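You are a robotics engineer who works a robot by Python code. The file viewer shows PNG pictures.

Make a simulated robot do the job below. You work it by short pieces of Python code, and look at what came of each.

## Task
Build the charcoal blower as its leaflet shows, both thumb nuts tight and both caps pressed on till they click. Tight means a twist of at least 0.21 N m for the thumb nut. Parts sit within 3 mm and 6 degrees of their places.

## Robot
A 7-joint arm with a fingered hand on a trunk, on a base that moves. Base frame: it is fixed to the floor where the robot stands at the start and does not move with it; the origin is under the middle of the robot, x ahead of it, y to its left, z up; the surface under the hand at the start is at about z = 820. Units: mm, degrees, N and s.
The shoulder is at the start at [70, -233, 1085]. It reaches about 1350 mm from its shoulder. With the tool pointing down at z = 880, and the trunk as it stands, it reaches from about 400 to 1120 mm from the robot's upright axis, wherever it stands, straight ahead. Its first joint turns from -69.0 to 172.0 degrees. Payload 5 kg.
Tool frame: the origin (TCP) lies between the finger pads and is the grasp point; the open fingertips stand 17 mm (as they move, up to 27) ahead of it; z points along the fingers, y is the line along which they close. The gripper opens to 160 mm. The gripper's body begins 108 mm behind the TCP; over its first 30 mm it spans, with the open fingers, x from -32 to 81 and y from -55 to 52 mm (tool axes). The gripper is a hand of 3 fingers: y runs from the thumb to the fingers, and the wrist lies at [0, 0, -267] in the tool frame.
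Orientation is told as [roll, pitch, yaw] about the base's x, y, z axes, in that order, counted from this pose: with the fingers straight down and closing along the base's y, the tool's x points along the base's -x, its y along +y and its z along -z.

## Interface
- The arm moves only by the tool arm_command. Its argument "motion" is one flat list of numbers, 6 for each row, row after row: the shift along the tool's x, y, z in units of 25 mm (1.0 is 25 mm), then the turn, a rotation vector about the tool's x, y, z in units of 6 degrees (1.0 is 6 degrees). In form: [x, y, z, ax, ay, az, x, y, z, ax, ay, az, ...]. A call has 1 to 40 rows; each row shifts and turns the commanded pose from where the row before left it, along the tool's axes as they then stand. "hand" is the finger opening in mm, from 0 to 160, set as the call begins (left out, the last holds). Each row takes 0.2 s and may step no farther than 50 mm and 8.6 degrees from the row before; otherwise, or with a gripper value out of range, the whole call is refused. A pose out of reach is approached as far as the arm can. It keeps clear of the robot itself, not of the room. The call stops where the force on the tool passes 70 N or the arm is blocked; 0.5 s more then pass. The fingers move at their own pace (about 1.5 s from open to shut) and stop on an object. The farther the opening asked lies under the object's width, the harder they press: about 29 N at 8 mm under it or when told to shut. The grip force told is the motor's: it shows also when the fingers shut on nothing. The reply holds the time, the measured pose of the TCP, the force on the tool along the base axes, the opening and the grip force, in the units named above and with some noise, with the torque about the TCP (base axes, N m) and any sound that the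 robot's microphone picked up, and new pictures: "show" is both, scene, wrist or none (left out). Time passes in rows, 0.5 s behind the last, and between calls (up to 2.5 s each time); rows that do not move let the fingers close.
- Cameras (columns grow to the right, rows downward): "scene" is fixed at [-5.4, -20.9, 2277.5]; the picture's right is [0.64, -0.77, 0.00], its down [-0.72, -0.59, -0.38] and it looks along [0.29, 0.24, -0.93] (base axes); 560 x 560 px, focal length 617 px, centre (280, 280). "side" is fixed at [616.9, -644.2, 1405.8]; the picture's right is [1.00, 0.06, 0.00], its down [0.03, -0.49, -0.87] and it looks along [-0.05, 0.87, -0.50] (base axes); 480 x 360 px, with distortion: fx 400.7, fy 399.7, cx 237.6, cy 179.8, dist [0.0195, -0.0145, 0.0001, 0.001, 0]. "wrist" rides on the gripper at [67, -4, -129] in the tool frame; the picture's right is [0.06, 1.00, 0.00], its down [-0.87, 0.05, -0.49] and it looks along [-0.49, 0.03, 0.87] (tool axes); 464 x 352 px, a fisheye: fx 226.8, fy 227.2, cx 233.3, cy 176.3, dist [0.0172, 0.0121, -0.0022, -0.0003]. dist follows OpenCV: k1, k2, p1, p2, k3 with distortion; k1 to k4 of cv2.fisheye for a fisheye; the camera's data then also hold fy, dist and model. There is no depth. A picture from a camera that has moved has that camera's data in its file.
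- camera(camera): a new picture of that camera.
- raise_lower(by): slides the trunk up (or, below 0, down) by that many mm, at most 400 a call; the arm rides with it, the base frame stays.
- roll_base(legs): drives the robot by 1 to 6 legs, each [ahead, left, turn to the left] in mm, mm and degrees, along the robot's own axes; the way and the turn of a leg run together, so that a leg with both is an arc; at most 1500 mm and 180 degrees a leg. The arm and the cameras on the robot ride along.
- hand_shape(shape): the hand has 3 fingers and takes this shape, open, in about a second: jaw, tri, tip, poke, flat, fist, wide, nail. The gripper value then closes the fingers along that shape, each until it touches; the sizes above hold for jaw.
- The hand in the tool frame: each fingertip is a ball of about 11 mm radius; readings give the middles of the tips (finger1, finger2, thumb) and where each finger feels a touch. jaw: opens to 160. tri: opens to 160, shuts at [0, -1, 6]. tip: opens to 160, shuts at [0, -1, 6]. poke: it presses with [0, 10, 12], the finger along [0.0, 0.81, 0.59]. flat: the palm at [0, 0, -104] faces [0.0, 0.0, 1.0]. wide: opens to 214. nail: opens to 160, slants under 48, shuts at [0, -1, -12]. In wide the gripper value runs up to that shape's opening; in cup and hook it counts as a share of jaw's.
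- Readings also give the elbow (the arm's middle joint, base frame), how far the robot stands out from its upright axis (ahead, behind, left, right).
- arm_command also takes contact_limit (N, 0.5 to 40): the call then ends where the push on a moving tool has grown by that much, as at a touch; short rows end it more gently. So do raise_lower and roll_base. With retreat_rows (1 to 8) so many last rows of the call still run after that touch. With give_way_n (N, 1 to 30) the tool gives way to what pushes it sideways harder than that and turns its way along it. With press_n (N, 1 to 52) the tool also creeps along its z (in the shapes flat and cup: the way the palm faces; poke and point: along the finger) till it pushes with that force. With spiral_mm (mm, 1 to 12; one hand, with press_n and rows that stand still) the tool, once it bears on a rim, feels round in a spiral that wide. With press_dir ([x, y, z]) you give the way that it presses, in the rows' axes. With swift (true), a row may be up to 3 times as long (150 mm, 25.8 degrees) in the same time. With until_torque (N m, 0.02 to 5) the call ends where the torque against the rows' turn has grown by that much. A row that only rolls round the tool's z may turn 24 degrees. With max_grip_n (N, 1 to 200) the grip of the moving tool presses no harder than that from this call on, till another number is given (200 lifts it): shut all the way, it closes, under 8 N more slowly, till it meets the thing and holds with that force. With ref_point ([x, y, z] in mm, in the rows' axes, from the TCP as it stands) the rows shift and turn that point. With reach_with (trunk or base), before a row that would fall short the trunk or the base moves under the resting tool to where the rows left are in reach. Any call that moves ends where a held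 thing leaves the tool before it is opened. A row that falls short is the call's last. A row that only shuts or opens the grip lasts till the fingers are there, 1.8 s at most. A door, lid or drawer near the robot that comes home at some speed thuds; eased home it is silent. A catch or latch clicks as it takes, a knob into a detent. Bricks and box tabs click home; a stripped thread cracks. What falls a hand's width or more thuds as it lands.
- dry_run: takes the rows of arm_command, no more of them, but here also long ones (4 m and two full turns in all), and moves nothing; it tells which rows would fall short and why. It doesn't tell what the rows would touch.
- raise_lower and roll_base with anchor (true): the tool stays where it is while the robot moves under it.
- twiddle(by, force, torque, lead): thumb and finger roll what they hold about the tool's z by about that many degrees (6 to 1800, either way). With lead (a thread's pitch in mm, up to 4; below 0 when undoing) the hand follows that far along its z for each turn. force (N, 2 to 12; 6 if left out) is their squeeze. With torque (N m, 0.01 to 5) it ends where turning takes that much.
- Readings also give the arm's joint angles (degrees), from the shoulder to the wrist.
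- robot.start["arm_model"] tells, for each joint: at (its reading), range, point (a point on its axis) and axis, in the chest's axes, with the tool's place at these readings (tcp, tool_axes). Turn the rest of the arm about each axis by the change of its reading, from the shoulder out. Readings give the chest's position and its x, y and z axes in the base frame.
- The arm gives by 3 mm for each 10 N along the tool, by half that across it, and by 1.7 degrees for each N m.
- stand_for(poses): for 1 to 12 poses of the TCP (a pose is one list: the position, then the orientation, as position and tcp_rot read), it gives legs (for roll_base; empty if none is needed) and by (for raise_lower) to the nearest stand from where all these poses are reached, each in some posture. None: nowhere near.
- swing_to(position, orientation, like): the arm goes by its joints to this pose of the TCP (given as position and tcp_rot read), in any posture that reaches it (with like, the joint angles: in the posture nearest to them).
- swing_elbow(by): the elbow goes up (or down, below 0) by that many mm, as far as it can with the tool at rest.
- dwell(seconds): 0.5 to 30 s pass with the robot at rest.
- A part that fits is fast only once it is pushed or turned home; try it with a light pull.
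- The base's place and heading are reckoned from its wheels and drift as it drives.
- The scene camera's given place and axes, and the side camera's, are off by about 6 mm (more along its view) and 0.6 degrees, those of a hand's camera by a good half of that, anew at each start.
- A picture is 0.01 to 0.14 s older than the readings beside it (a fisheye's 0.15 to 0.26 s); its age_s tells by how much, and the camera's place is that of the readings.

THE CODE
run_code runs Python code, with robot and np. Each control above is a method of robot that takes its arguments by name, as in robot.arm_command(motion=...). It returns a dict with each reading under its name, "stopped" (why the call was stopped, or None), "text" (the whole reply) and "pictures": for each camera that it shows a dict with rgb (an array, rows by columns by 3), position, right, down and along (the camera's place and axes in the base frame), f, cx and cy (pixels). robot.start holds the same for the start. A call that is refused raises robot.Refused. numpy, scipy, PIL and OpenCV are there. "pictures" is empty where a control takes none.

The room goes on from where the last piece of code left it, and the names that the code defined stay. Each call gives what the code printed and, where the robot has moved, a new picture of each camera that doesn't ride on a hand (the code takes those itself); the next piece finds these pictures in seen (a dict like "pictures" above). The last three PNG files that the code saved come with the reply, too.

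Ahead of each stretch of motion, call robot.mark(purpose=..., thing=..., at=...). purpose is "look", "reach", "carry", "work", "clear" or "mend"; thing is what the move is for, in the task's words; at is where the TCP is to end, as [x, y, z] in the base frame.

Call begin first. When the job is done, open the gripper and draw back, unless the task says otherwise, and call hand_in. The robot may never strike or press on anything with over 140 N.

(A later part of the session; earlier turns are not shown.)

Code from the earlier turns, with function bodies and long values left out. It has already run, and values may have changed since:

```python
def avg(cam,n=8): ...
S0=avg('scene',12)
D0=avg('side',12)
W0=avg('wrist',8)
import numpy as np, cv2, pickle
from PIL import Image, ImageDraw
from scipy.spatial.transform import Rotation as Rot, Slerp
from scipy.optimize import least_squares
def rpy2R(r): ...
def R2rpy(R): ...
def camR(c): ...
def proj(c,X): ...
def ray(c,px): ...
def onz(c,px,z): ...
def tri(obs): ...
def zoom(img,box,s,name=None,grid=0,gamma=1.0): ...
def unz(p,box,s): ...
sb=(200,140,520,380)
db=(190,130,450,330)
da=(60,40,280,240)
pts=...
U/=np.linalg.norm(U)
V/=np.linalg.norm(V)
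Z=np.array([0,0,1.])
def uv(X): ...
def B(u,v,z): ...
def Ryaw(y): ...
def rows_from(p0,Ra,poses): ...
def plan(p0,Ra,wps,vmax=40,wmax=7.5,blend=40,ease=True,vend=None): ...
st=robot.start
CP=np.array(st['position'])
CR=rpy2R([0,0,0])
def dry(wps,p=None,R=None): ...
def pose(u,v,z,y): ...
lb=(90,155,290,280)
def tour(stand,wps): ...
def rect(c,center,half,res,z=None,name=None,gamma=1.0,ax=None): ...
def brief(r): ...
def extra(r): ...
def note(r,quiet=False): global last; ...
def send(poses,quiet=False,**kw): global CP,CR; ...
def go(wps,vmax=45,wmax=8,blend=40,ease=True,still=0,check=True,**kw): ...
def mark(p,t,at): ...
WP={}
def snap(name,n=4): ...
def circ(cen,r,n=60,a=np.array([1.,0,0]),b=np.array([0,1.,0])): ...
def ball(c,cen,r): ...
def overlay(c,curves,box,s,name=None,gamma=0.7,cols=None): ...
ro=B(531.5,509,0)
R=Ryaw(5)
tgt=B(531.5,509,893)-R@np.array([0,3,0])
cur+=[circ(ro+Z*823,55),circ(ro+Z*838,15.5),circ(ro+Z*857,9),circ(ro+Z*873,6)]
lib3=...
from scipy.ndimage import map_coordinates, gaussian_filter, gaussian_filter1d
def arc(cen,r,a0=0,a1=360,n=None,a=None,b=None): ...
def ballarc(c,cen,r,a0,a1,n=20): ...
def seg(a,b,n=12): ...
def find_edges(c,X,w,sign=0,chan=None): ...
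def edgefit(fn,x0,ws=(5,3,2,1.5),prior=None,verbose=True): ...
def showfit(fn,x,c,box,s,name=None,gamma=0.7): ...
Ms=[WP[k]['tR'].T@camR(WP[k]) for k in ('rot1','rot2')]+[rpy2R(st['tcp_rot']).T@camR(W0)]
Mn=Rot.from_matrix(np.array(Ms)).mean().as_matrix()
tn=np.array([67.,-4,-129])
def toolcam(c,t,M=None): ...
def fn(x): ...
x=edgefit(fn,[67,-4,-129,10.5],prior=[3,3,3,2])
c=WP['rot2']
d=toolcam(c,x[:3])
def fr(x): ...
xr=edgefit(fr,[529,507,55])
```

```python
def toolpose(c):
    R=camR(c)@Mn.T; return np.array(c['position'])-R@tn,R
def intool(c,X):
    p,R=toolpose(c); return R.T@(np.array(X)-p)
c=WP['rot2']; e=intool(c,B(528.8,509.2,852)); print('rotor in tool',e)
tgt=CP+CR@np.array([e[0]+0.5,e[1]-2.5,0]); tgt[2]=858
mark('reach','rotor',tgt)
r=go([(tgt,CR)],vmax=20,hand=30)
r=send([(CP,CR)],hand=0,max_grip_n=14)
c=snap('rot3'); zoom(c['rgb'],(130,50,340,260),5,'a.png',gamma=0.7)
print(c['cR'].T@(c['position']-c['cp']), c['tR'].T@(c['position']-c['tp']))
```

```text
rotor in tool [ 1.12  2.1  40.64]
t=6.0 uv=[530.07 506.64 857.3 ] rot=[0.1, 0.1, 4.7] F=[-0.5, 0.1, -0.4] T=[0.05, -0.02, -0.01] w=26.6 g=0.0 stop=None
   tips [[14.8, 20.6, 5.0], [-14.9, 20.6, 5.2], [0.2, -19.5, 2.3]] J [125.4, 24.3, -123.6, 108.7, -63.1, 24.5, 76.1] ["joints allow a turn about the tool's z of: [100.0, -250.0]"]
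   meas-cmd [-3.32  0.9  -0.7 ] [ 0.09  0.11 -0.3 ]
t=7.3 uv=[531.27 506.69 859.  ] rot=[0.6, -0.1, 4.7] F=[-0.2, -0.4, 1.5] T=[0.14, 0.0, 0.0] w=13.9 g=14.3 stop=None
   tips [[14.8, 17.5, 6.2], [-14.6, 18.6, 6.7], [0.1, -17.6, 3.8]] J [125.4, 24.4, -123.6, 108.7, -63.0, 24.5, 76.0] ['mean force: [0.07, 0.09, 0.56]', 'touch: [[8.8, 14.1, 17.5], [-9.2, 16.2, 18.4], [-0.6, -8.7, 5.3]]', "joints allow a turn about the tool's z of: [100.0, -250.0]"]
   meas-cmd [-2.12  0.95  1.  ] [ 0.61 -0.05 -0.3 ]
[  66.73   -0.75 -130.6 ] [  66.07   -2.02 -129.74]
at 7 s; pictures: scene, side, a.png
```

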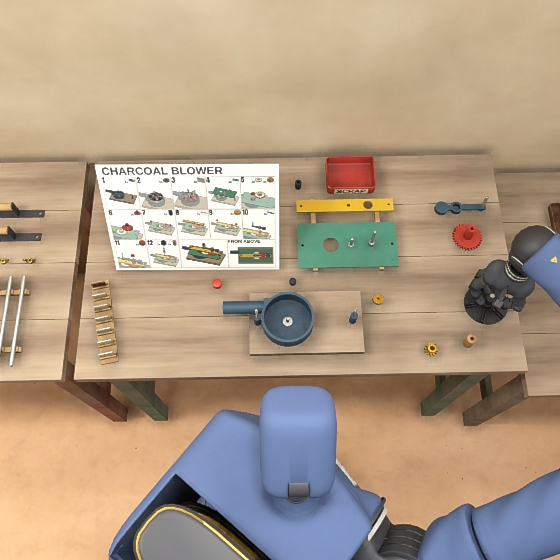

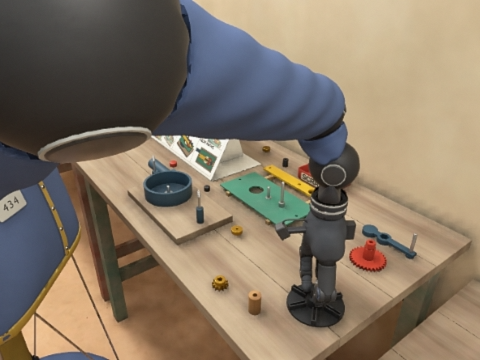

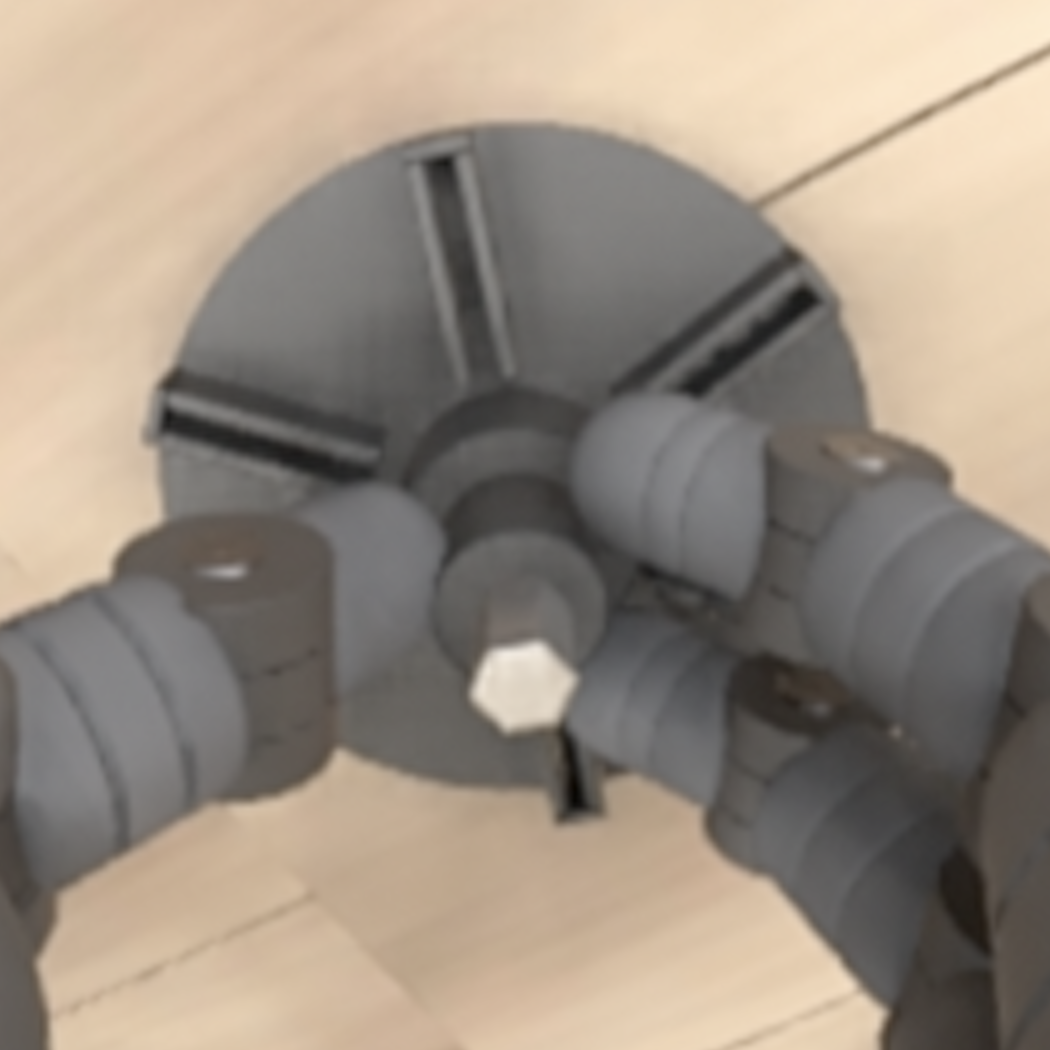

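```python
def cor(c,t=None,M=None):
    p,R=toolpose(c); t=tc if t is None else t; M=Mc if M is None else M
    d=dict(c); d['position']=p+R@t; d['right'],d['down'],d['along']=(R@M).T
    if '_g' not in c: c['_g']=np.sqrt(np.maximum(np.asarray(c['rgb'],np.float32),0))*16
    d['_g']=c['_g']; return d
tc=tn.copy(); Mc=Mn.copy()
def poly(cen,r,a0,n=6,k=5):
    P=[np.array(cen)+r*(np.cos(np.radians(a0+360/n*i))*U+np.sin(np.radians(a0+360/n*i))*V) for i in range(n+1)]
    return [seg(P[i]*0.85+P[i+1]*0.15,P[i]*0.15+P[i+1]*0.85,k) for i in range(n)]
c1,c2,c3=WP['rot1b'],WP['rot2'],WP['rot3']
def fr(x):
    o=lambda z:B(x[0],x[1],z)
    out=[(c2,arc(o(823),x[2],130,330)),(c1,arc(o(823),x[2],170,370)),(c2,arc(o(x[3]),x[4],150,320)),(c1,arc(o(x[3]),x[4],150,300)),(c2,arc(o(x[5]),x[6],150,320)),(c1,arc(o(x[5]),x[6],150,300))]
    out+=[(c2,s) for s in poly(o(x[7]),x[8],x[9])]
    return out
xr=edgefit(fr,[528.8,509.2,55.5,840,16,860,10,875,6.3,38],ws=(3,2,1.5)); 
a=showfit(fr,xr,c2,(170,60,300,200),6); b=showfit(fr,xr,c1,(90,80,220,220),6); Image.fromarray(np.hstack([a,b])).save('a.png')
```

```text
fit [529.09 509.28  55.66 839.19  16.8  858.61  10.41 876.84   6.18  37.22] sd [0.08 0.12 0.11 0.63 0.12 0.41 0.1  0.35 0.05 1.71] n 170 med|r| 0.17
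at 7 s; pictures: a.png
```

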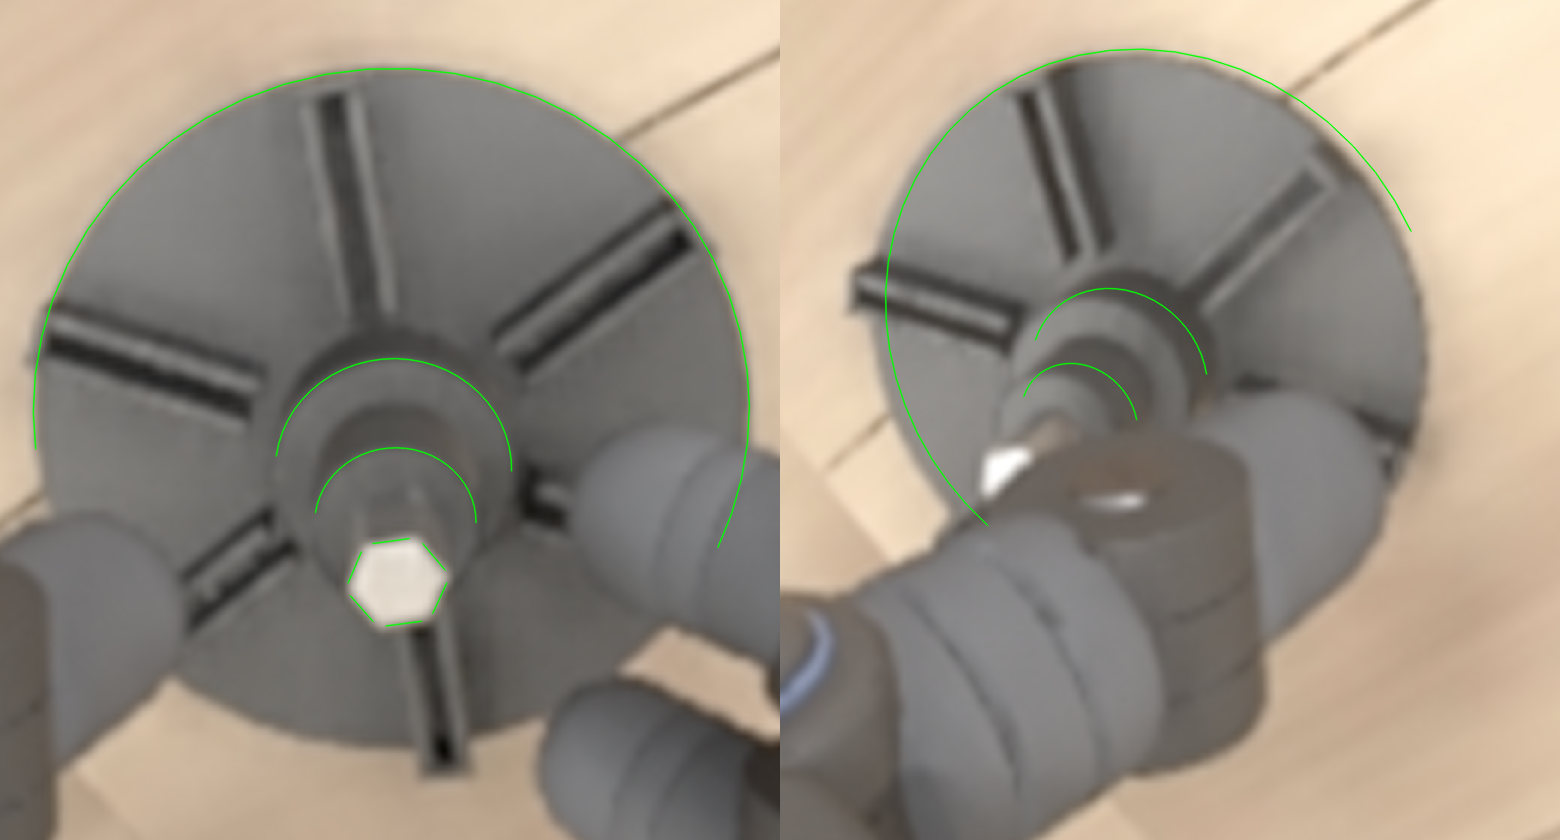

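```python
mark('carry','rotor',B(30,459,880))
r=go([(CP+Z*70,CR)],vmax=25)
c=snap('rot4'); a=zoom(c['rgb'],(130,50,340,260),4,gamma=0.7); b=zoom(WP['rot3']['rgb'],(130,50,340,260),4,gamma=0.7)
Image.fromarray(np.hstack([b,a])).save('a.png')
print(c['cR'].T@(c['position']-c['cp']), c['tR'].T@(c['position']-c['tp']))
```

```text
t=8.7 uv=[531.61 506.15 928.8 ] rot=[0.3, -0.2, 4.6] F=[0.2, 0.0, -1.3] T=[-0.01, 0.03, 0.02] w=13.6 g=14.0 stop=None
   tips [[15.5, 15.3, 6.8], [-14.7, 16.0, 6.0], [0.1, -16.2, 4.1]] J [130.1, 24.4, -122.0, 107.1, -66.3, 30.2, 74.2] ['touch: [[8.1, 11.6, 5.8], [-8.3, 11.7, 7.2], [0.0, -7.3, 5.1]]', "joints allow a turn about the tool's z of: [100.0, -250.0]"]
   meas-cmd [-1.78  0.42  0.8 ] [ 0.32 -0.17 -0.4 ]
[  66.22   -1.8  -129.8 ] [  65.08   -3.28 -129.25]
at 9 s; pictures: scene, side, a.png
```

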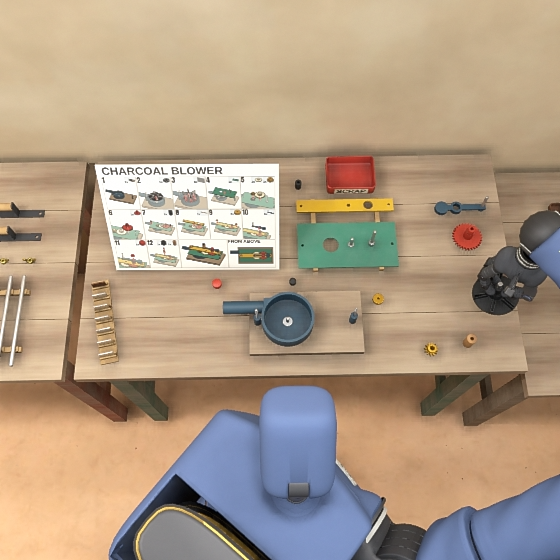

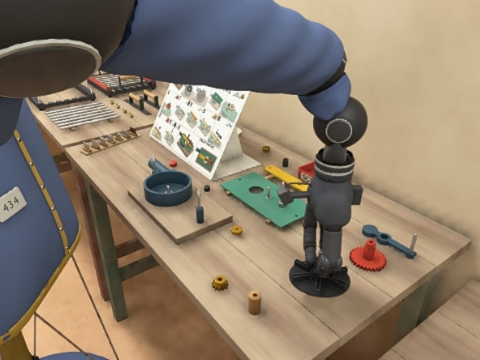

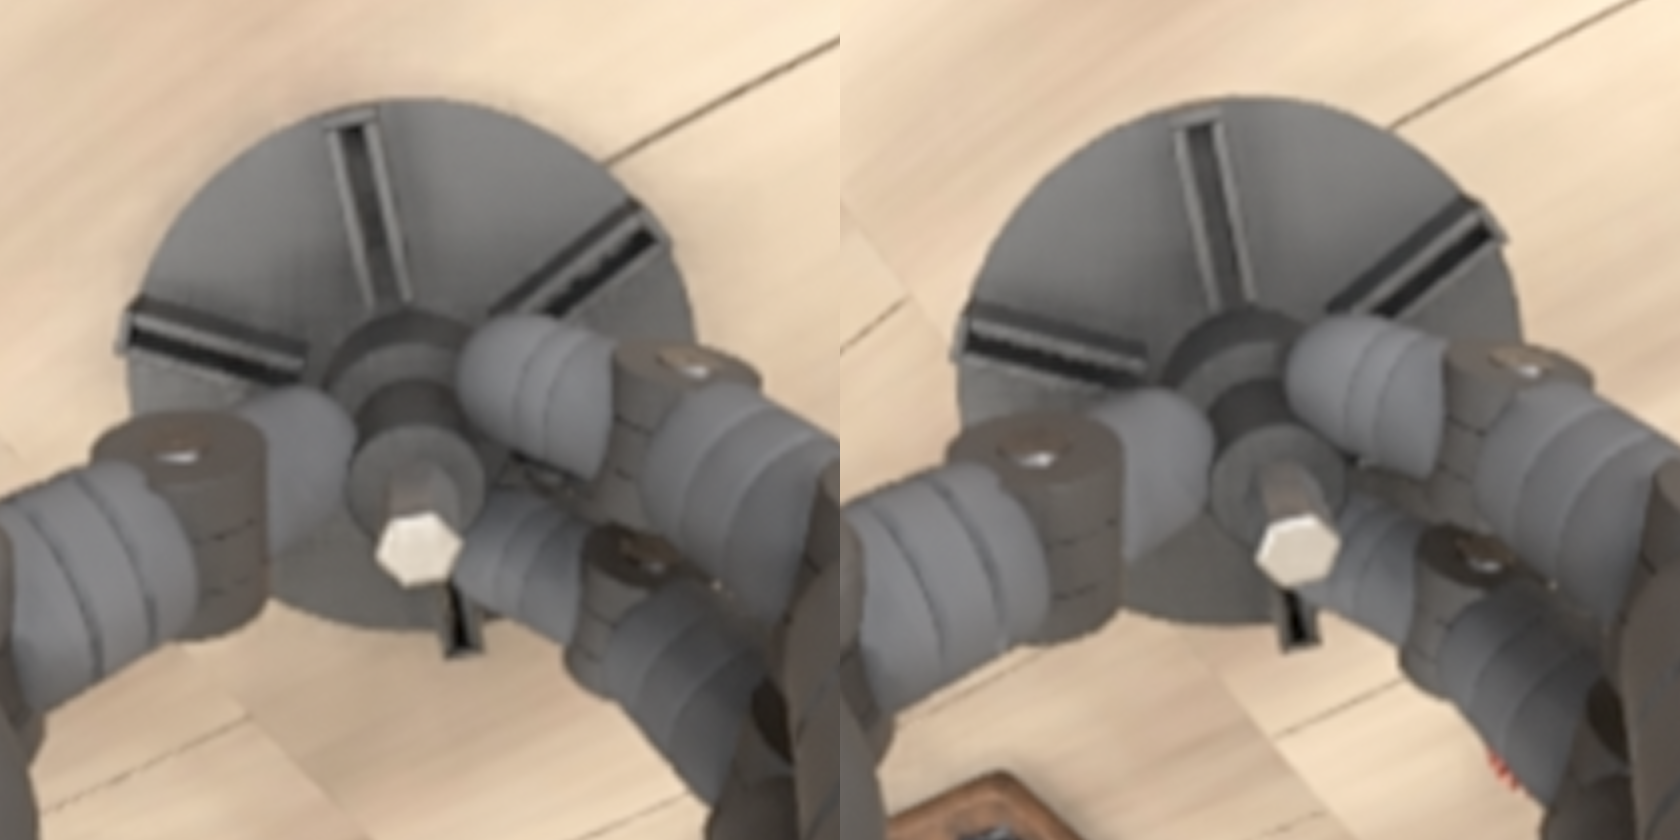

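```python
mark('carry','rotor',B(30,459,880))
r=note(robot.raise_lower(by=280))
r=note(robot.roll_base(legs=[[-139,194,32]]))
print(r['robot x, y, heading'], r['chest position'], r['stands out'])
CP=np.array(r['position']); CR=rpy2R(r['tcp_rot'])
c=snap('lf1',8); zoom(c['rgb'],(0,0,464,352),3,'a.png')
p,R=toolpose(c); print(p-CP,R2rpy(R))
```

```text
t=12.6 uv=[ 530.57  506.62 1206.3 ] rot=[0.2, -0.1, 4.6] F=[-0.6, 0.7, -1.6] T=[0.02, -0.02, 0.0] w=11.5 g=13.6 stop=None
   tips [[15.5, 15.3, 6.8], [-14.7, 16.0, 6.0], [0.1, -16.2, 4.1]] J [130.4, 24.1, -122.6, 107.3, -65.6, 30.4, 74.6] ['touch: [[8.2, 11.5, 7.1], [-9.5, 10.7, 7.0], [0.0, -7.6, 5.2]]']
t=15.2 uv=[ -57.58  662.22 1208.5 ] rot=[0.0, 0.0, 37.9] F=[-0.4, -0.8, -1.7] T=[-0.02, 0.0, 0.01] w=10.7 g=13.7 stop=None
   tips [[15.5, 15.3, 6.8], [-14.7, 16.0, 6.0], [0.1, -16.2, 4.1]] J [130.5, 24.0, -122.6, 107.3, -65.7, 30.4, 74.0] ['touch: [[7.6, 11.0, 6.5], [-9.8, 10.5, 6.8], [0.3, -7.1, 4.7]]']
[-186.1, 144.0, 32.8] [-179.7, 145.8, 1366.1] [786.0, 280.0, 280.0, 530.0]
[0.15 1.26 0.21] [ 0.02  0.08 38.02]
at 15 s; pictures: scene, side, a.png
```

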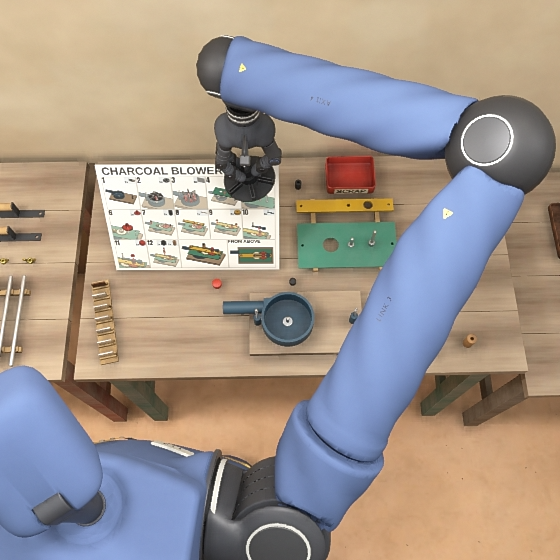

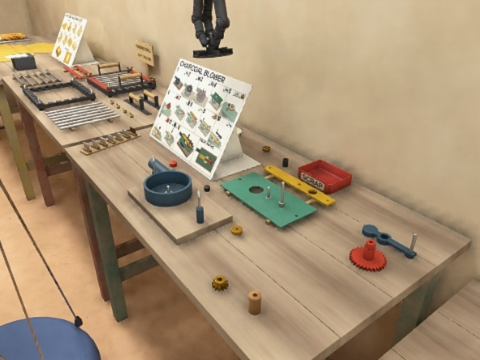

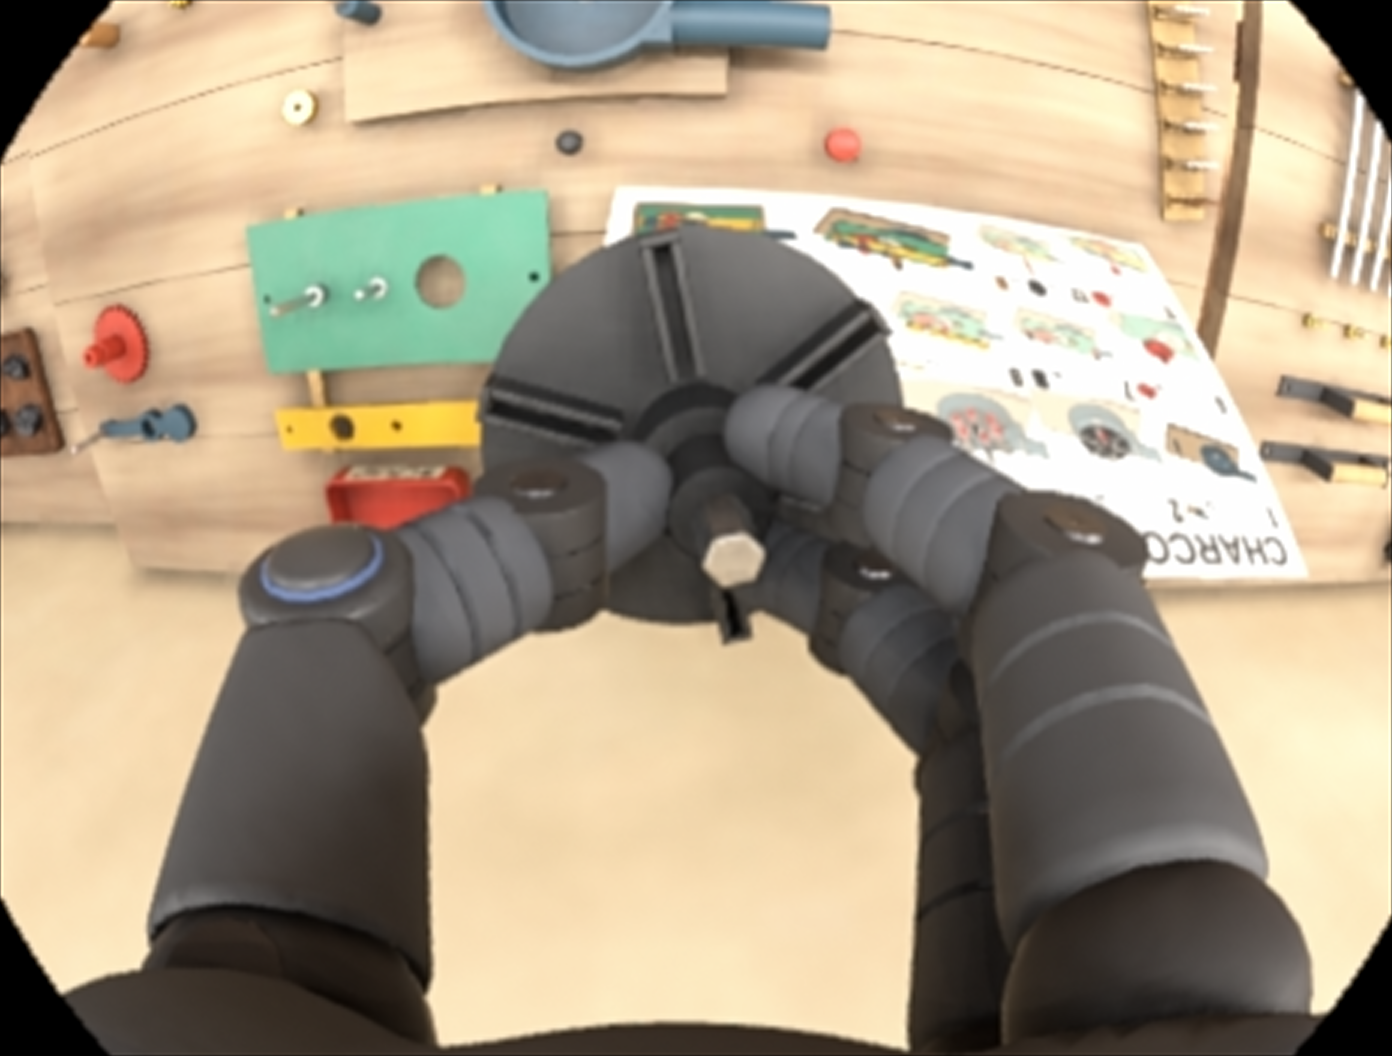

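```python
import time
EX,EY,EZ=np.eye(3)
def rotor_curves(d,o,Rr,ha,dims,full=False):
    # o: disc-top centre in tool frame; Rr: tilt; heights measured upward (-z of the tool)
    a,b,n=Rr[:,0],Rr[:,1],-Rr[:,2]; rd,h1,r1,h2,r2,h3,r3=dims
    out=[(d,arc(o,rd,-62,-16,None,a,b)),(d,arc(o,rd,2,42,None,a,b)),(d,arc(o,rd,62,74,None,a,b)),(d,arc(o,rd,-92,-78,None,a,b)),(d,arc(o,rd,182,212,None,a,b)),
         (d,arc(o+n*h1,r1,-60,25,None,a,b)),(d,arc(o+n*h2,r2,-100,60,None,a,b))]
    Pp=[o+n*h3+r3*(np.cos(np.radians(ha+60*i))*a+np.sin(np.radians(ha+60*i))*b) for i in range(7)]
    out+=[(d,seg(Pp[i]*.85+Pp[i+1]*.15,Pp[i]*.15+Pp[i+1]*.85,6)) for i in range(6)]
    return out
d3=toolcam(WP['rot3'],tn); p3,R3=toolpose(WP['rot3']); print(uv(p3),R2rpy(R3))
Rl=R3.T@Ryaw(5)
f3=lambda x: rotor_curves(d3,np.array([x[0],x[1],p3[2]-824.5]),Rl,x[2],x[3:])
x3=edgefit(f3,[0,3,22,55,16.5,16.5,36,10.3,54,6.1],ws=(4,3,2,1.5))
d4=toolcam(WP['lf1'],tn)
f4=lambda x: rotor_curves(d4,x[:3],Rot.from_rotvec(np.radians([x[3],x[4],0])).as_matrix(),x[5],x3[3:])
x4=edgefit(f4,[0,1,p3[2]-824.5,7,0,22],ws=(5,3,2,1.5))
Image.fromarray(np.hstack([showfit(f3,x3,d3,(150,60,320,230),4.5),showfit(f4,x4,d4,(150,60,320,230),4.5)])).save('a.png')
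```

```text
[530.6  508.05 859.64] [ 0.35 -0.01  4.64]
fit [-1.32  0.34 16.2  57.24 18.18 17.49 38.83 11.62 55.63  6.32] sd [0.11 0.05 1.54 0.09 1.63 0.5  0.36 0.11 0.2  0.05] n 107 med|r| 0.18
fit [-1.63 -0.4  35.92  7.2  -0.63 16.38] sd [0.09 0.09 0.21 0.11 0.1  1.7 ] n 104 med|r| 0.23
at 15 s; pictures: a.png
```

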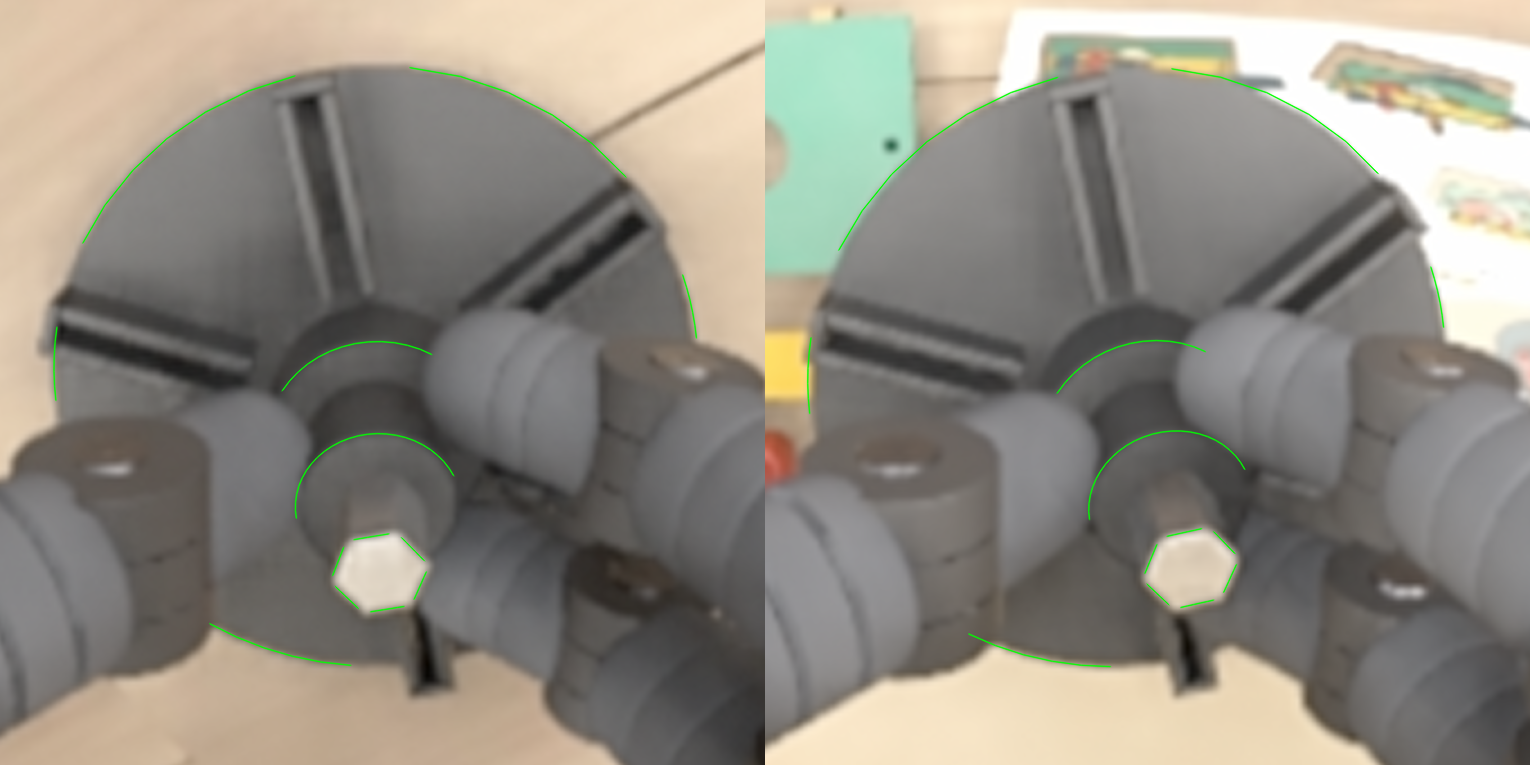

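```python
Rtilt=Rot.from_rotvec(np.radians([7.2,-0.4,0])).as_matrix()   # rotor axes in the tool frame
R=Ryaw(45)@Rtilt.T
r=go([(B(-5,548,1000),R)],vmax=45)
c=snap('h1',8)
def view(c,name,s=3,box=(0,0,464,352),gamma=1.0): Image.fromarray(zoom(c['rgb'],box,s,gamma=gamma)).save(name)
view(c,'a.png')
print(c['cR'].T@(c['position']-c['cp']), c['tR'].T@(c['position']-c['tp']))
```

```text
t=17.1 uv=[ -5.   548.41 999.7 ] rot=[7.1, 0.3, 45.0] F=[0.3, -0.1, -1.9] T=[-0.04, 0.01, 0.0] w=11.9 g=14.1 stop=None
   tips [[15.5, 15.3, 6.8], [-15.1, 17.5, 6.5], [0.1, -16.2, 4.1]] J [115.6, 38.1, -125.4, 123.6, -57.2, 9.2, 69.5] ['touch: [[7.9, 11.0, 6.5], [-9.3, 12.3, 5.9], [-0.2, -6.8, 5.3]]', "joints allow a turn about the tool's z of: [100.0, -240.0]"]
   meas-cmd [-0.    0.41 -0.3 ] [-0.   -0.14 -0.02]
[  65.82   -3.03 -128.44] [  66.     -3.19 -128.84]
at 17 s; pictures: scene, side, a.png
```

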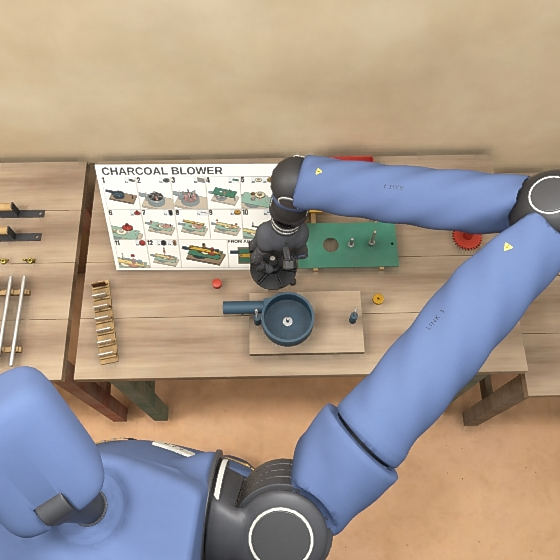

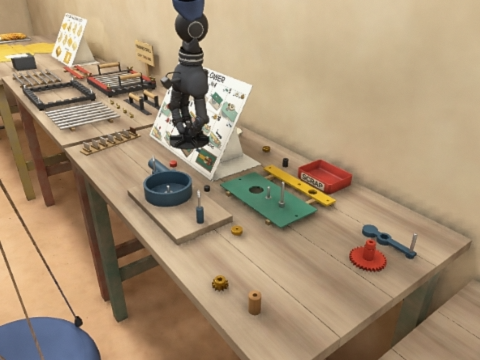

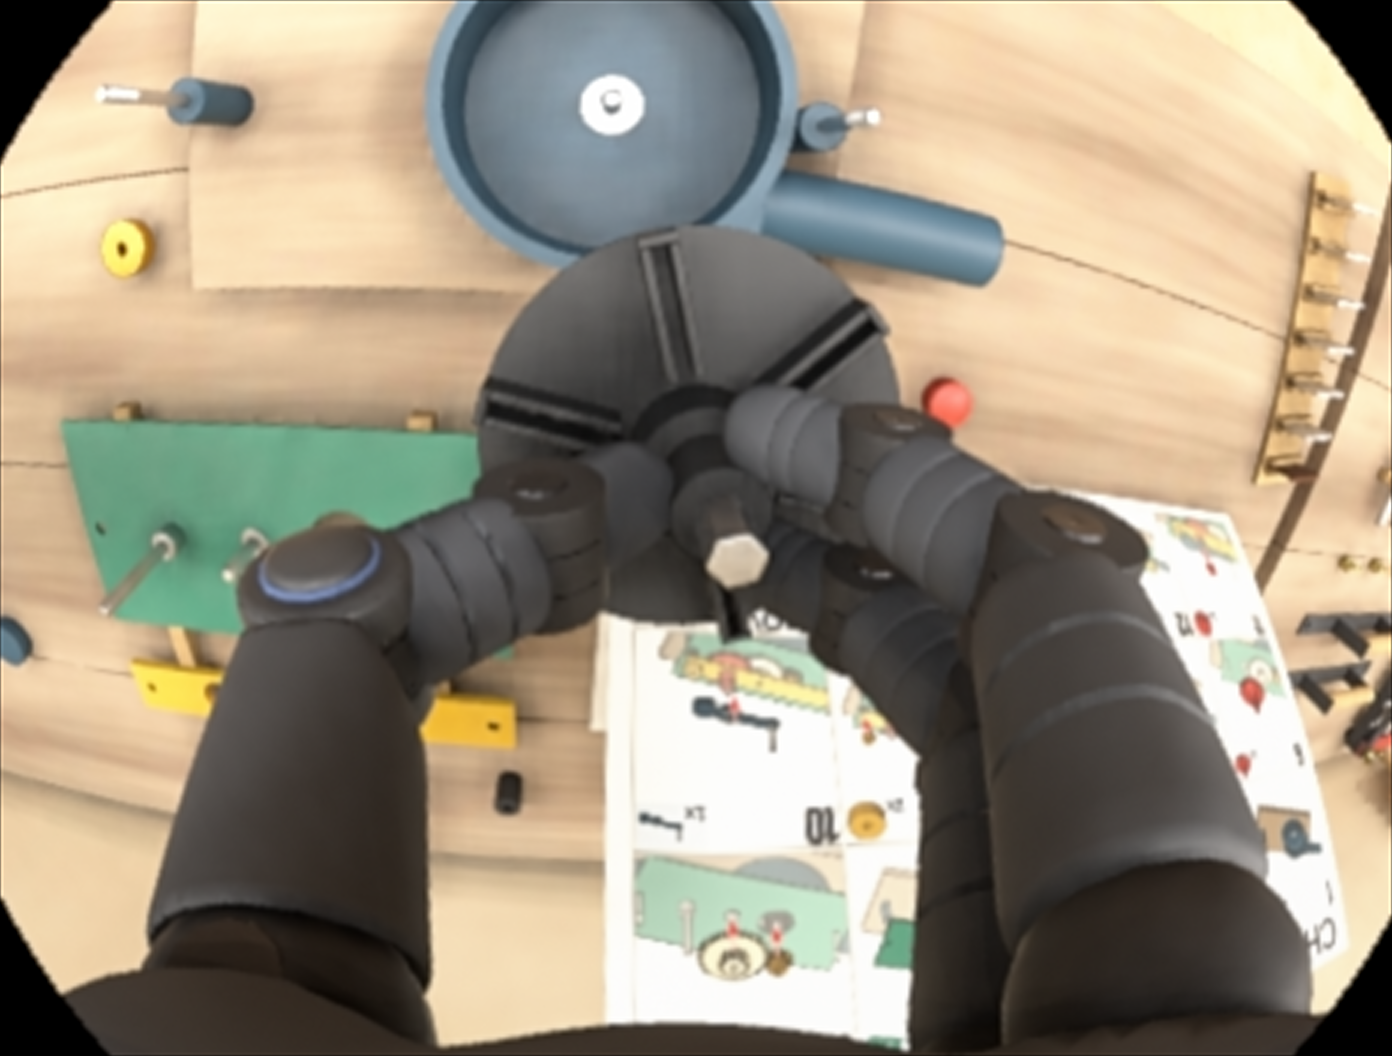

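```python
lf1,h1=WP['lf1'],WP['h1']; c1,c2=WP['rot1b'],WP['rot2']
z3=lambda x,y:unz((x,y),(0,0),3); z25=lambda x,y:unz((x,y),(0,0),2.5); z2=lambda x,y:unz((x,y),(0,0),2)
views={'S':S0,'D':D0,'W0':W0,'c1':c1,'c2':c2,'lf1':lf1,'h1':h1}
nm={id(S0):'S',id(D0):'D',id(W0):'W0'}
OBS={k:{nm[id(c)]:p for c,p in o} for k,o in pts.items() if k not in('nut2','rotor_top','spacer1')}
def add(k,v,p): OBS.setdefault(k,{})[v]=np.array(p)
for k,p in dict(deckNR=(247,226),deckNL=(548,190),deckFR=(270,372),deck_hR=(267,299),deck_hL=(533,276),deck_big=(440,281),nut1=(297,107),blackcap=(569,142),redcap=(843,145),br_hR=(290,429),br_hM=(396,426),baseFR=(349,121),baseFL=(727,92),lBR=(617,186),lBL=(1143,244),lTL=(1307,576),deck_pin1=(358,294),deck_pin2=(274,308),redgear_top=(89,355)).items(): add(k,'lf1',z3(*p))
for k,p in dict(deckNR=(62,421),deck_hR=(99,528),nut1=(122,249),redcap=(948,401),br_hR=(152,687),br_hL=(493,726),baseFR=(192,287),axle=(611,99),postR=(100,93),postL=(875,117),deck_pin1=(228,576),deck_pin2=(103,611),lBL=(1228,514)).items(): add(k,'h1',z3(*p))
for k,p in dict(deckNR=(911,303),deck_hR=(964,406),nut1=(949,58),handle_top=(290,60),redgear_top=(634,663),crank_hub=(722,675),crank_pin=(631,773),deck_pin2=(1147,423),br_hM=(1120,473)).items(): add(k,'c1',z25(*p))
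for k,p in dict(deckNR=(1109,308),deck_hR=(1130,411),br_hR=(1123,554)).items(): add(k,'c2',z25(*p))
for k,p in dict(deckNR=(795,504),deckNL=(394,512),deckFR=(780,327),baseFR=(640,604),baseFL=(199,610)).items(): add(k,'S',unz(p,sb,4))
for k,p in dict(deckNR=(455,486),deckNL=(150,273),deckFR=(637,399),baseFR=(213,430)).items(): add(k,'D',unz(p,db,5))
for k,p in dict(deckNR=(575,177),deckNL=(778,49),deckFR=(638,281),baseFR=(628,55)).items(): add(k,'W0',z2(*p))
for k,a,b in [('lTL',(28,56),(602,92)),('lBR',(1135,686),(755,700)),('lBL',(158,691),(447,475))]: add(k,'S',unz(a,lb,6)); add(k,'D',unz(b,da,5))
def pert(c,dp,dr,pivot=None):
    d=dict(c); Q=Rot.from_rotvec(np.radians(dr)).as_matrix(); p=np.array(c['position'],float)
    if pivot is not None: p=pivot+Q@(p-pivot)
    d['position']=p+dp; d['right'],d['down'],d['along']=(Q@camR(c)).T; return d
for c in views.values():
    if '_g' not in c: c['_g']=np.sqrt(np.maximum(np.asarray(c['rgb'],np.float32),0))*16
names=list(OBS); OLD=['W0','c1','c2']; vn=list(views)
def cams(x):
    t=tn+x[:3]; M=Rot.from_rotvec(np.radians(x[3:6])).as_matrix()@Mn; out={}
    for i,v in enumerate(vn):
        e=x[9+6*i:15+6*i]; c=views[v] if v in 'SD' else cor(views[v],t,M)
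        c=pert(c,e[:3],e[3:])
        if v in OLD+['S','D']: c=pert(c,np.array([x[6],x[7],0]),[0,0,x[8]],np.array([-186,144,0.]))
        out[v]=c
    return out
nC=9+6*len(vn)
pri=np.concatenate([[2.5,2.5,3,.35,.35,.35,8,8,1]]+[([5,5,7,.5,.5,.5] if v in 'SD' else [.5,.5,.5,.1,.1,.1]) for v in vn])
X0=np.array([tri([(views[v],p) for v,p in OBS[k].items()])[0] for k in names])
def res(x):
    C=cams(x); X=x[nC:].reshape(-1,3)
    return np.concatenate([(proj(C[v],X[i])[0]-p)/0.4 for i,k in enumerate(names) for v,p in OBS[k].items()]+[x[:nC]/pri])
s=least_squares(res,np.concatenate([np.zeros(nC),X0.ravel()]),loss='soft_l1',f_scale=1.5); xb=s.x
sd=np.sqrt(np.diag(np.linalg.inv(s.jac.T@s.jac)))
print('mount',xb[:6],sd[:6],'drift',xb[6:9]); 
for i,v in enumerate(vn): print(v,xb[9+6*i:15+6*i])
C=cams(xb); XB={k:xb[nC+3*i:nC+3*i+3] for i,k in enumerate(names)}
for k in names: print(k,uv(XB[k]),{v:np.round(proj(C[v],XB[k])[0]-p,1).tolist() for v,p in OBS[k].items() if np.abs(proj(C[v],XB[k])[0]-p).max()>0.6})
```

```text
mount [-1.73  0.99  1.8   0.14  0.32  0.03] [2.4  2.18 2.94 0.1  0.16 0.21] drift [-2.31 -0.06  0.43]
S [-2.79  0.27 10.39 -0.02  0.13 -0.31]
D [-2.71 -2.95  3.45  0.34  0.1  -0.15]
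W0 [ 0.02 -0.3   0.18 -0.02 -0.03  0.02]
c1 [-0.32  0.05 -0.67 -0.05  0.08  0.01]
c2 [ 0.35  0.27  0.25  0.09 -0.05 -0.02]
lf1 [-0.18 -0.06 -0.39 -0.15  0.03  0.06]
h1 [ 0.19  0.06  0.43  0.08 -0.   -0.09]
redgear_top [496.81 697.08 873.04] {}
pinion_top [374.58 391.38 840.58] {}
handle_top [466.58 407.98 863.34] {}
nut1 [251.93 520.38 836.66] {}
deck_hR [296.59 671.57 838.57] {}
deck_hL [ 63.38 666.17 839.64] {}
deck_big [137.16 668.02 838.58] {}
deck_pin1 [189.13 669.37 871.9 ] {'lf1': [0.6, 0.0]}
deck_pin2 [241.44 670.29 910.09] {'lf1': [-0.1, 1.0]}
br_hL [ 60.79 781.02 841.27] {}
br_hR [294.01 786.36 840.42] {}
br_hM [187.13 783.96 841.3 ] {}
blackcap [ 37.64 568.75 833.91] {}
crank_pin [543.24 782.45 883.43] {}
crank_hub [475.55 779.36 837.88] {}
postR [183.71 459.65 932.26] {}
postL [-50.18 455.07 931.27] {}
axle [ 24.34 456.77 869.15] {}
redcap [-154.53  562.18  833.9 ] {'D': [0.1, 0.7], 'h1': [0.2, 0.9]}
deckNR [308.87 609.   836.68] {'c2': [-0.1, 1.4], 'W0': [-0.9, -0.6]}
deckNL [ 52.22 603.34 837.55] {}
deckFR [306.41 735.23 837.89] {'S': [-0.7, 0.3]}
baseFR [206.4  539.32 841.11] {}
baseFL [-70.91 532.96 844.67] {}
lBR [  3.45 602.11 830.68] {}
lBL [-415.35  599.26  830.41] {}
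lTL [-416.33  750.99 1089.04] {}
at 17 s; pictures: none, as the robot has not moved
```

```python
tn=np.array([65.5,-2.9,-128.8])
Mc=Rot.from_rotvec(np.radians(xb[3:6])).as_matrix()@Mn
sets=[(W0,[[15,89.8,7.2],[-15,89.8,7.2],[0,-91.8,5.4]],(60,170),(10,110)),(c1,[[15,35,7.2],[-15,35,7.2],[0,-36.2,4.8]],(90,230),(-40,90)),(c2,[[15,30.2,6.5],[-15,30.2,6.5],[0,-30.8,5.0]],(90,230),(-40,90))]
def fn(x):
    out=[]
    for c,T,af,at in sets:
        d=toolcam(c,x[:3],Mc)
        out+=[(d,ballarc(d,T[0],x[3],*af)),(d,ballarc(d,T[1],x[3],af[0]+10,af[1])),(d,ballarc(d,T[2],x[4],*at))]
    return out
x=edgefit(fn,[65.5,-3,-125,10,11],prior=[3,3,4,2,2],ws=(4,3,2,1.5))
F=fn(x)
a=overlay(F[0][0],[k[1] for k in F[:3]],(70,120,400,220),4.2); b=overlay(F[3][0],[k[1] for k in F[3:6]],(70,120,400,220),4.2); cc=overlay(F[6][0],[k[1] for k in F[6:]],(70,120,400,220),4.2)
Image.fromarray(np.vstack([a,b,cc])).save('a.png')
```

```text
fit [  63.31   -1.34 -121.05    9.77   11.88] sd [0.08 0.08 0.16 0.06 0.08] n 169 med|r| 0.20
at 17 s; pictures: a.png
```

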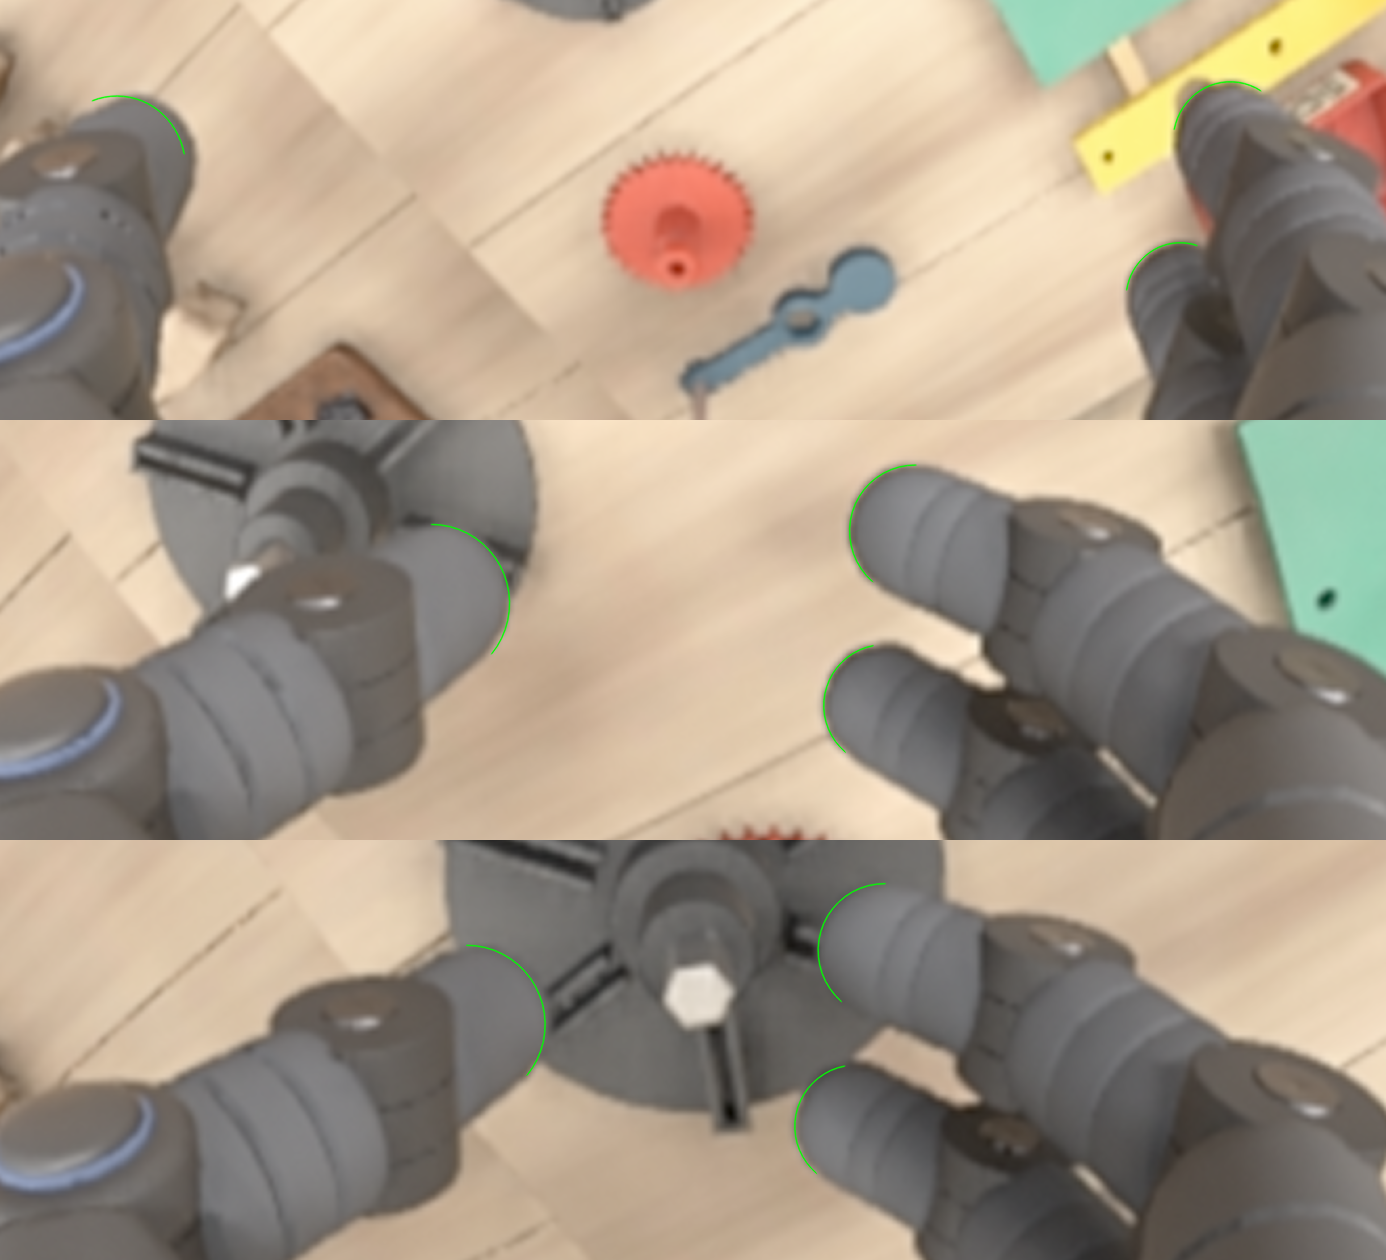

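```python
tprior=np.array([63.3,-1.5,-121.5])-tn
pri[:3]=[0.7,0.7,0.8]
def res(x):
    C=cams(x); X=x[nC:].reshape(-1,3); xp=x[:nC].copy(); xp[:3]-=tprior
    return np.concatenate([(proj(C[v],X[i])[0]-p)/0.4 for i,k in enumerate(names) for v,p in OBS[k].items()]+[xp/pri])
s=least_squares(res,xb,loss='soft_l1',f_scale=1.5); xb=s.x
print('mount',xb[:6],'drift',xb[6:9],s.cost)
for i,v in enumerate(vn): print(v,xb[9+6*i:15+6*i])
C=cams(xb); XB={k:xb[nC+3*i:nC+3*i+3] for i,k in enumerate(names)}
for k in names: print(k,uv(XB[k]))
tc=tn+xb[:3]; Mc=Rot.from_rotvec(np.radians(xb[3:6])).as_matrix()@Mn
SC,DC=C['S'],C['D']
def fixed(cam,n=6):
    a=avg(cam,n); d=dict(SC if cam=='scene' else DC); d['rgb']=a['rgb']; d['_g']=np.sqrt(np.maximum(a['rgb'],0).astype(np.float32))*16; return d
H=cor(h1)
def fh(x):
    o=lambda z:B(x[0],x[1],z)
    return [(H,arc(o(x[2]),x[3],-40,70)),(H,arc(o(x[2]),x[3],190,230)),(H,arc(o(x[2]),x[4],-45,75)),(H,arc(o(x[2]),x[4],120,230)),(H,arc(o(x[5]),x[4],-70,80)),(H,arc(o(x[5]),x[4],115,250)),(H,arc(o(x[5]+2),x[6],0,360)),
            (DC,arc(o(x[2]),x[3],60,240)),(DC,arc(o(x[2]),x[4],0,360)),(SC,arc(o(x[2]),x[3],-20,100)),(SC,arc(o(x[2]),x[4],0,360)),(SC,arc(o(x[5]+2),x[6],180,360))]
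xh=edgefit(fh,[24.5,457,873,66,60,838,12],ws=(4,3,2,1.5))
Image.fromarray(np.hstack([showfit(fh,xh,H,(130,0,300,120),5),showfit(fh,xh,DC,(135,160,205,220),10)])).save('a.png')
d4=toolcam(h1,tc,Mc); d3=toolcam(WP['rot3'],tc,Mc); p3,R3=toolpose(WP['rot3']); print(p3[2])
f3=lambda x: rotor_curves(d3,np.array([x[0],x[1],p3[2]-824.]),Rl,x[2],x[3:])
x3=edgefit(f3,[0,3,16,55,17.5,16.5,37,11,54,6.1],ws=(4,3,2,1.5))
f4=lambda x: rotor_curves(d4,x[:3],Rot.from_rotvec(np.radians([x[3],x[4],0])).as_matrix(),x[5],x3[3:])
x4=edgefit(f4,[0,1,p3[2]-824.,7,0,16],ws=(5,3,2,1.5))
Image.fromarray(np.hstack([showfit(f3,x3,d3,(150,60,320,230),4.5),showfit(f4,x4,d4,(150,60,320,230),4.5)])).save('b.png')
```

```text
mount [-2.28  1.45  7.31  0.14  0.34  0.05] drift [-3.07  0.21  0.41] 45.41565529818279
S [-2.42  0.93  5.84 -0.02  0.14 -0.33]
D [-2.31 -2.74 -1.01  0.29  0.13 -0.18]
W0 [ 0.03 -0.27  0.22 -0.01 -0.03  0.02]
c1 [-0.33  0.03 -0.68 -0.06  0.08  0.01]
c2 [ 0.34  0.26  0.23  0.08 -0.05 -0.02]
lf1 [-0.25 -0.01 -0.33 -0.12  0.04  0.06]
h1 [ 0.26  0.01  0.41  0.07 -0.01 -0.1 ]
redgear_top [496.34 697.32 867.25]
pinion_top [373.79 391.43 835.01]
handle_top [465.86 408.01 857.77]
nut1 [251.16 520.59 831.01]
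deck_hR [295.94 671.87 832.84]
deck_hL [ 62.62 666.58 833.95]
deck_big [136.43 668.38 832.87]
deck_pin1 [188.41 669.74 866.17]
deck_pin2 [240.76 670.65 904.41]
br_hL [ 60.   781.59 835.41]
br_hR [293.43 786.75 834.63]
br_hM [186.49 784.39 835.53]
blackcap [ 36.81 569.11 828.27]
crank_pin [542.88 782.76 877.61]
crank_hub [475.12 779.69 832.01]
postR [182.81 459.86 926.72]
postL [-51.22 455.43 925.81]
axle [ 23.33 457.04 863.59]
redcap [-155.47  562.59  828.35]
deckNR [308.2  609.24 830.99]
deckNL [ 51.42 603.71 831.9 ]
deckFR [305.81 735.58 832.07]
baseFR [205.62 539.57 835.44]
baseFL [-71.8  533.37 838.98]
lBR [  2.63 602.5  825.02]
lBL [-416.55  599.89  824.62]
lTL [-417.46  751.9  1083.36]
fit [ 23.32 456.55 876.93  63.51  57.37 840.85  12.08] sd [0.04 0.05 0.2  0.09 0.06 0.34 0.05] n 344 med|r| 0.12
859.8367763630138
fit [-1.1   2.33 16.56 54.71 17.97 16.7  37.77 11.07 53.83  5.99] sd [0.11 0.05 1.65 0.09 1.68 0.5  0.34 0.1  0.19 0.05] n 107 med|r| 0.20
fit [-1.53  1.32 36.53  8.3  -0.49 16.3 ] sd [0.07 0.06 0.16 0.09 0.09 1.93] n 104 med|r| 0.21
at 17 s; pictures: a.png, b.png
```

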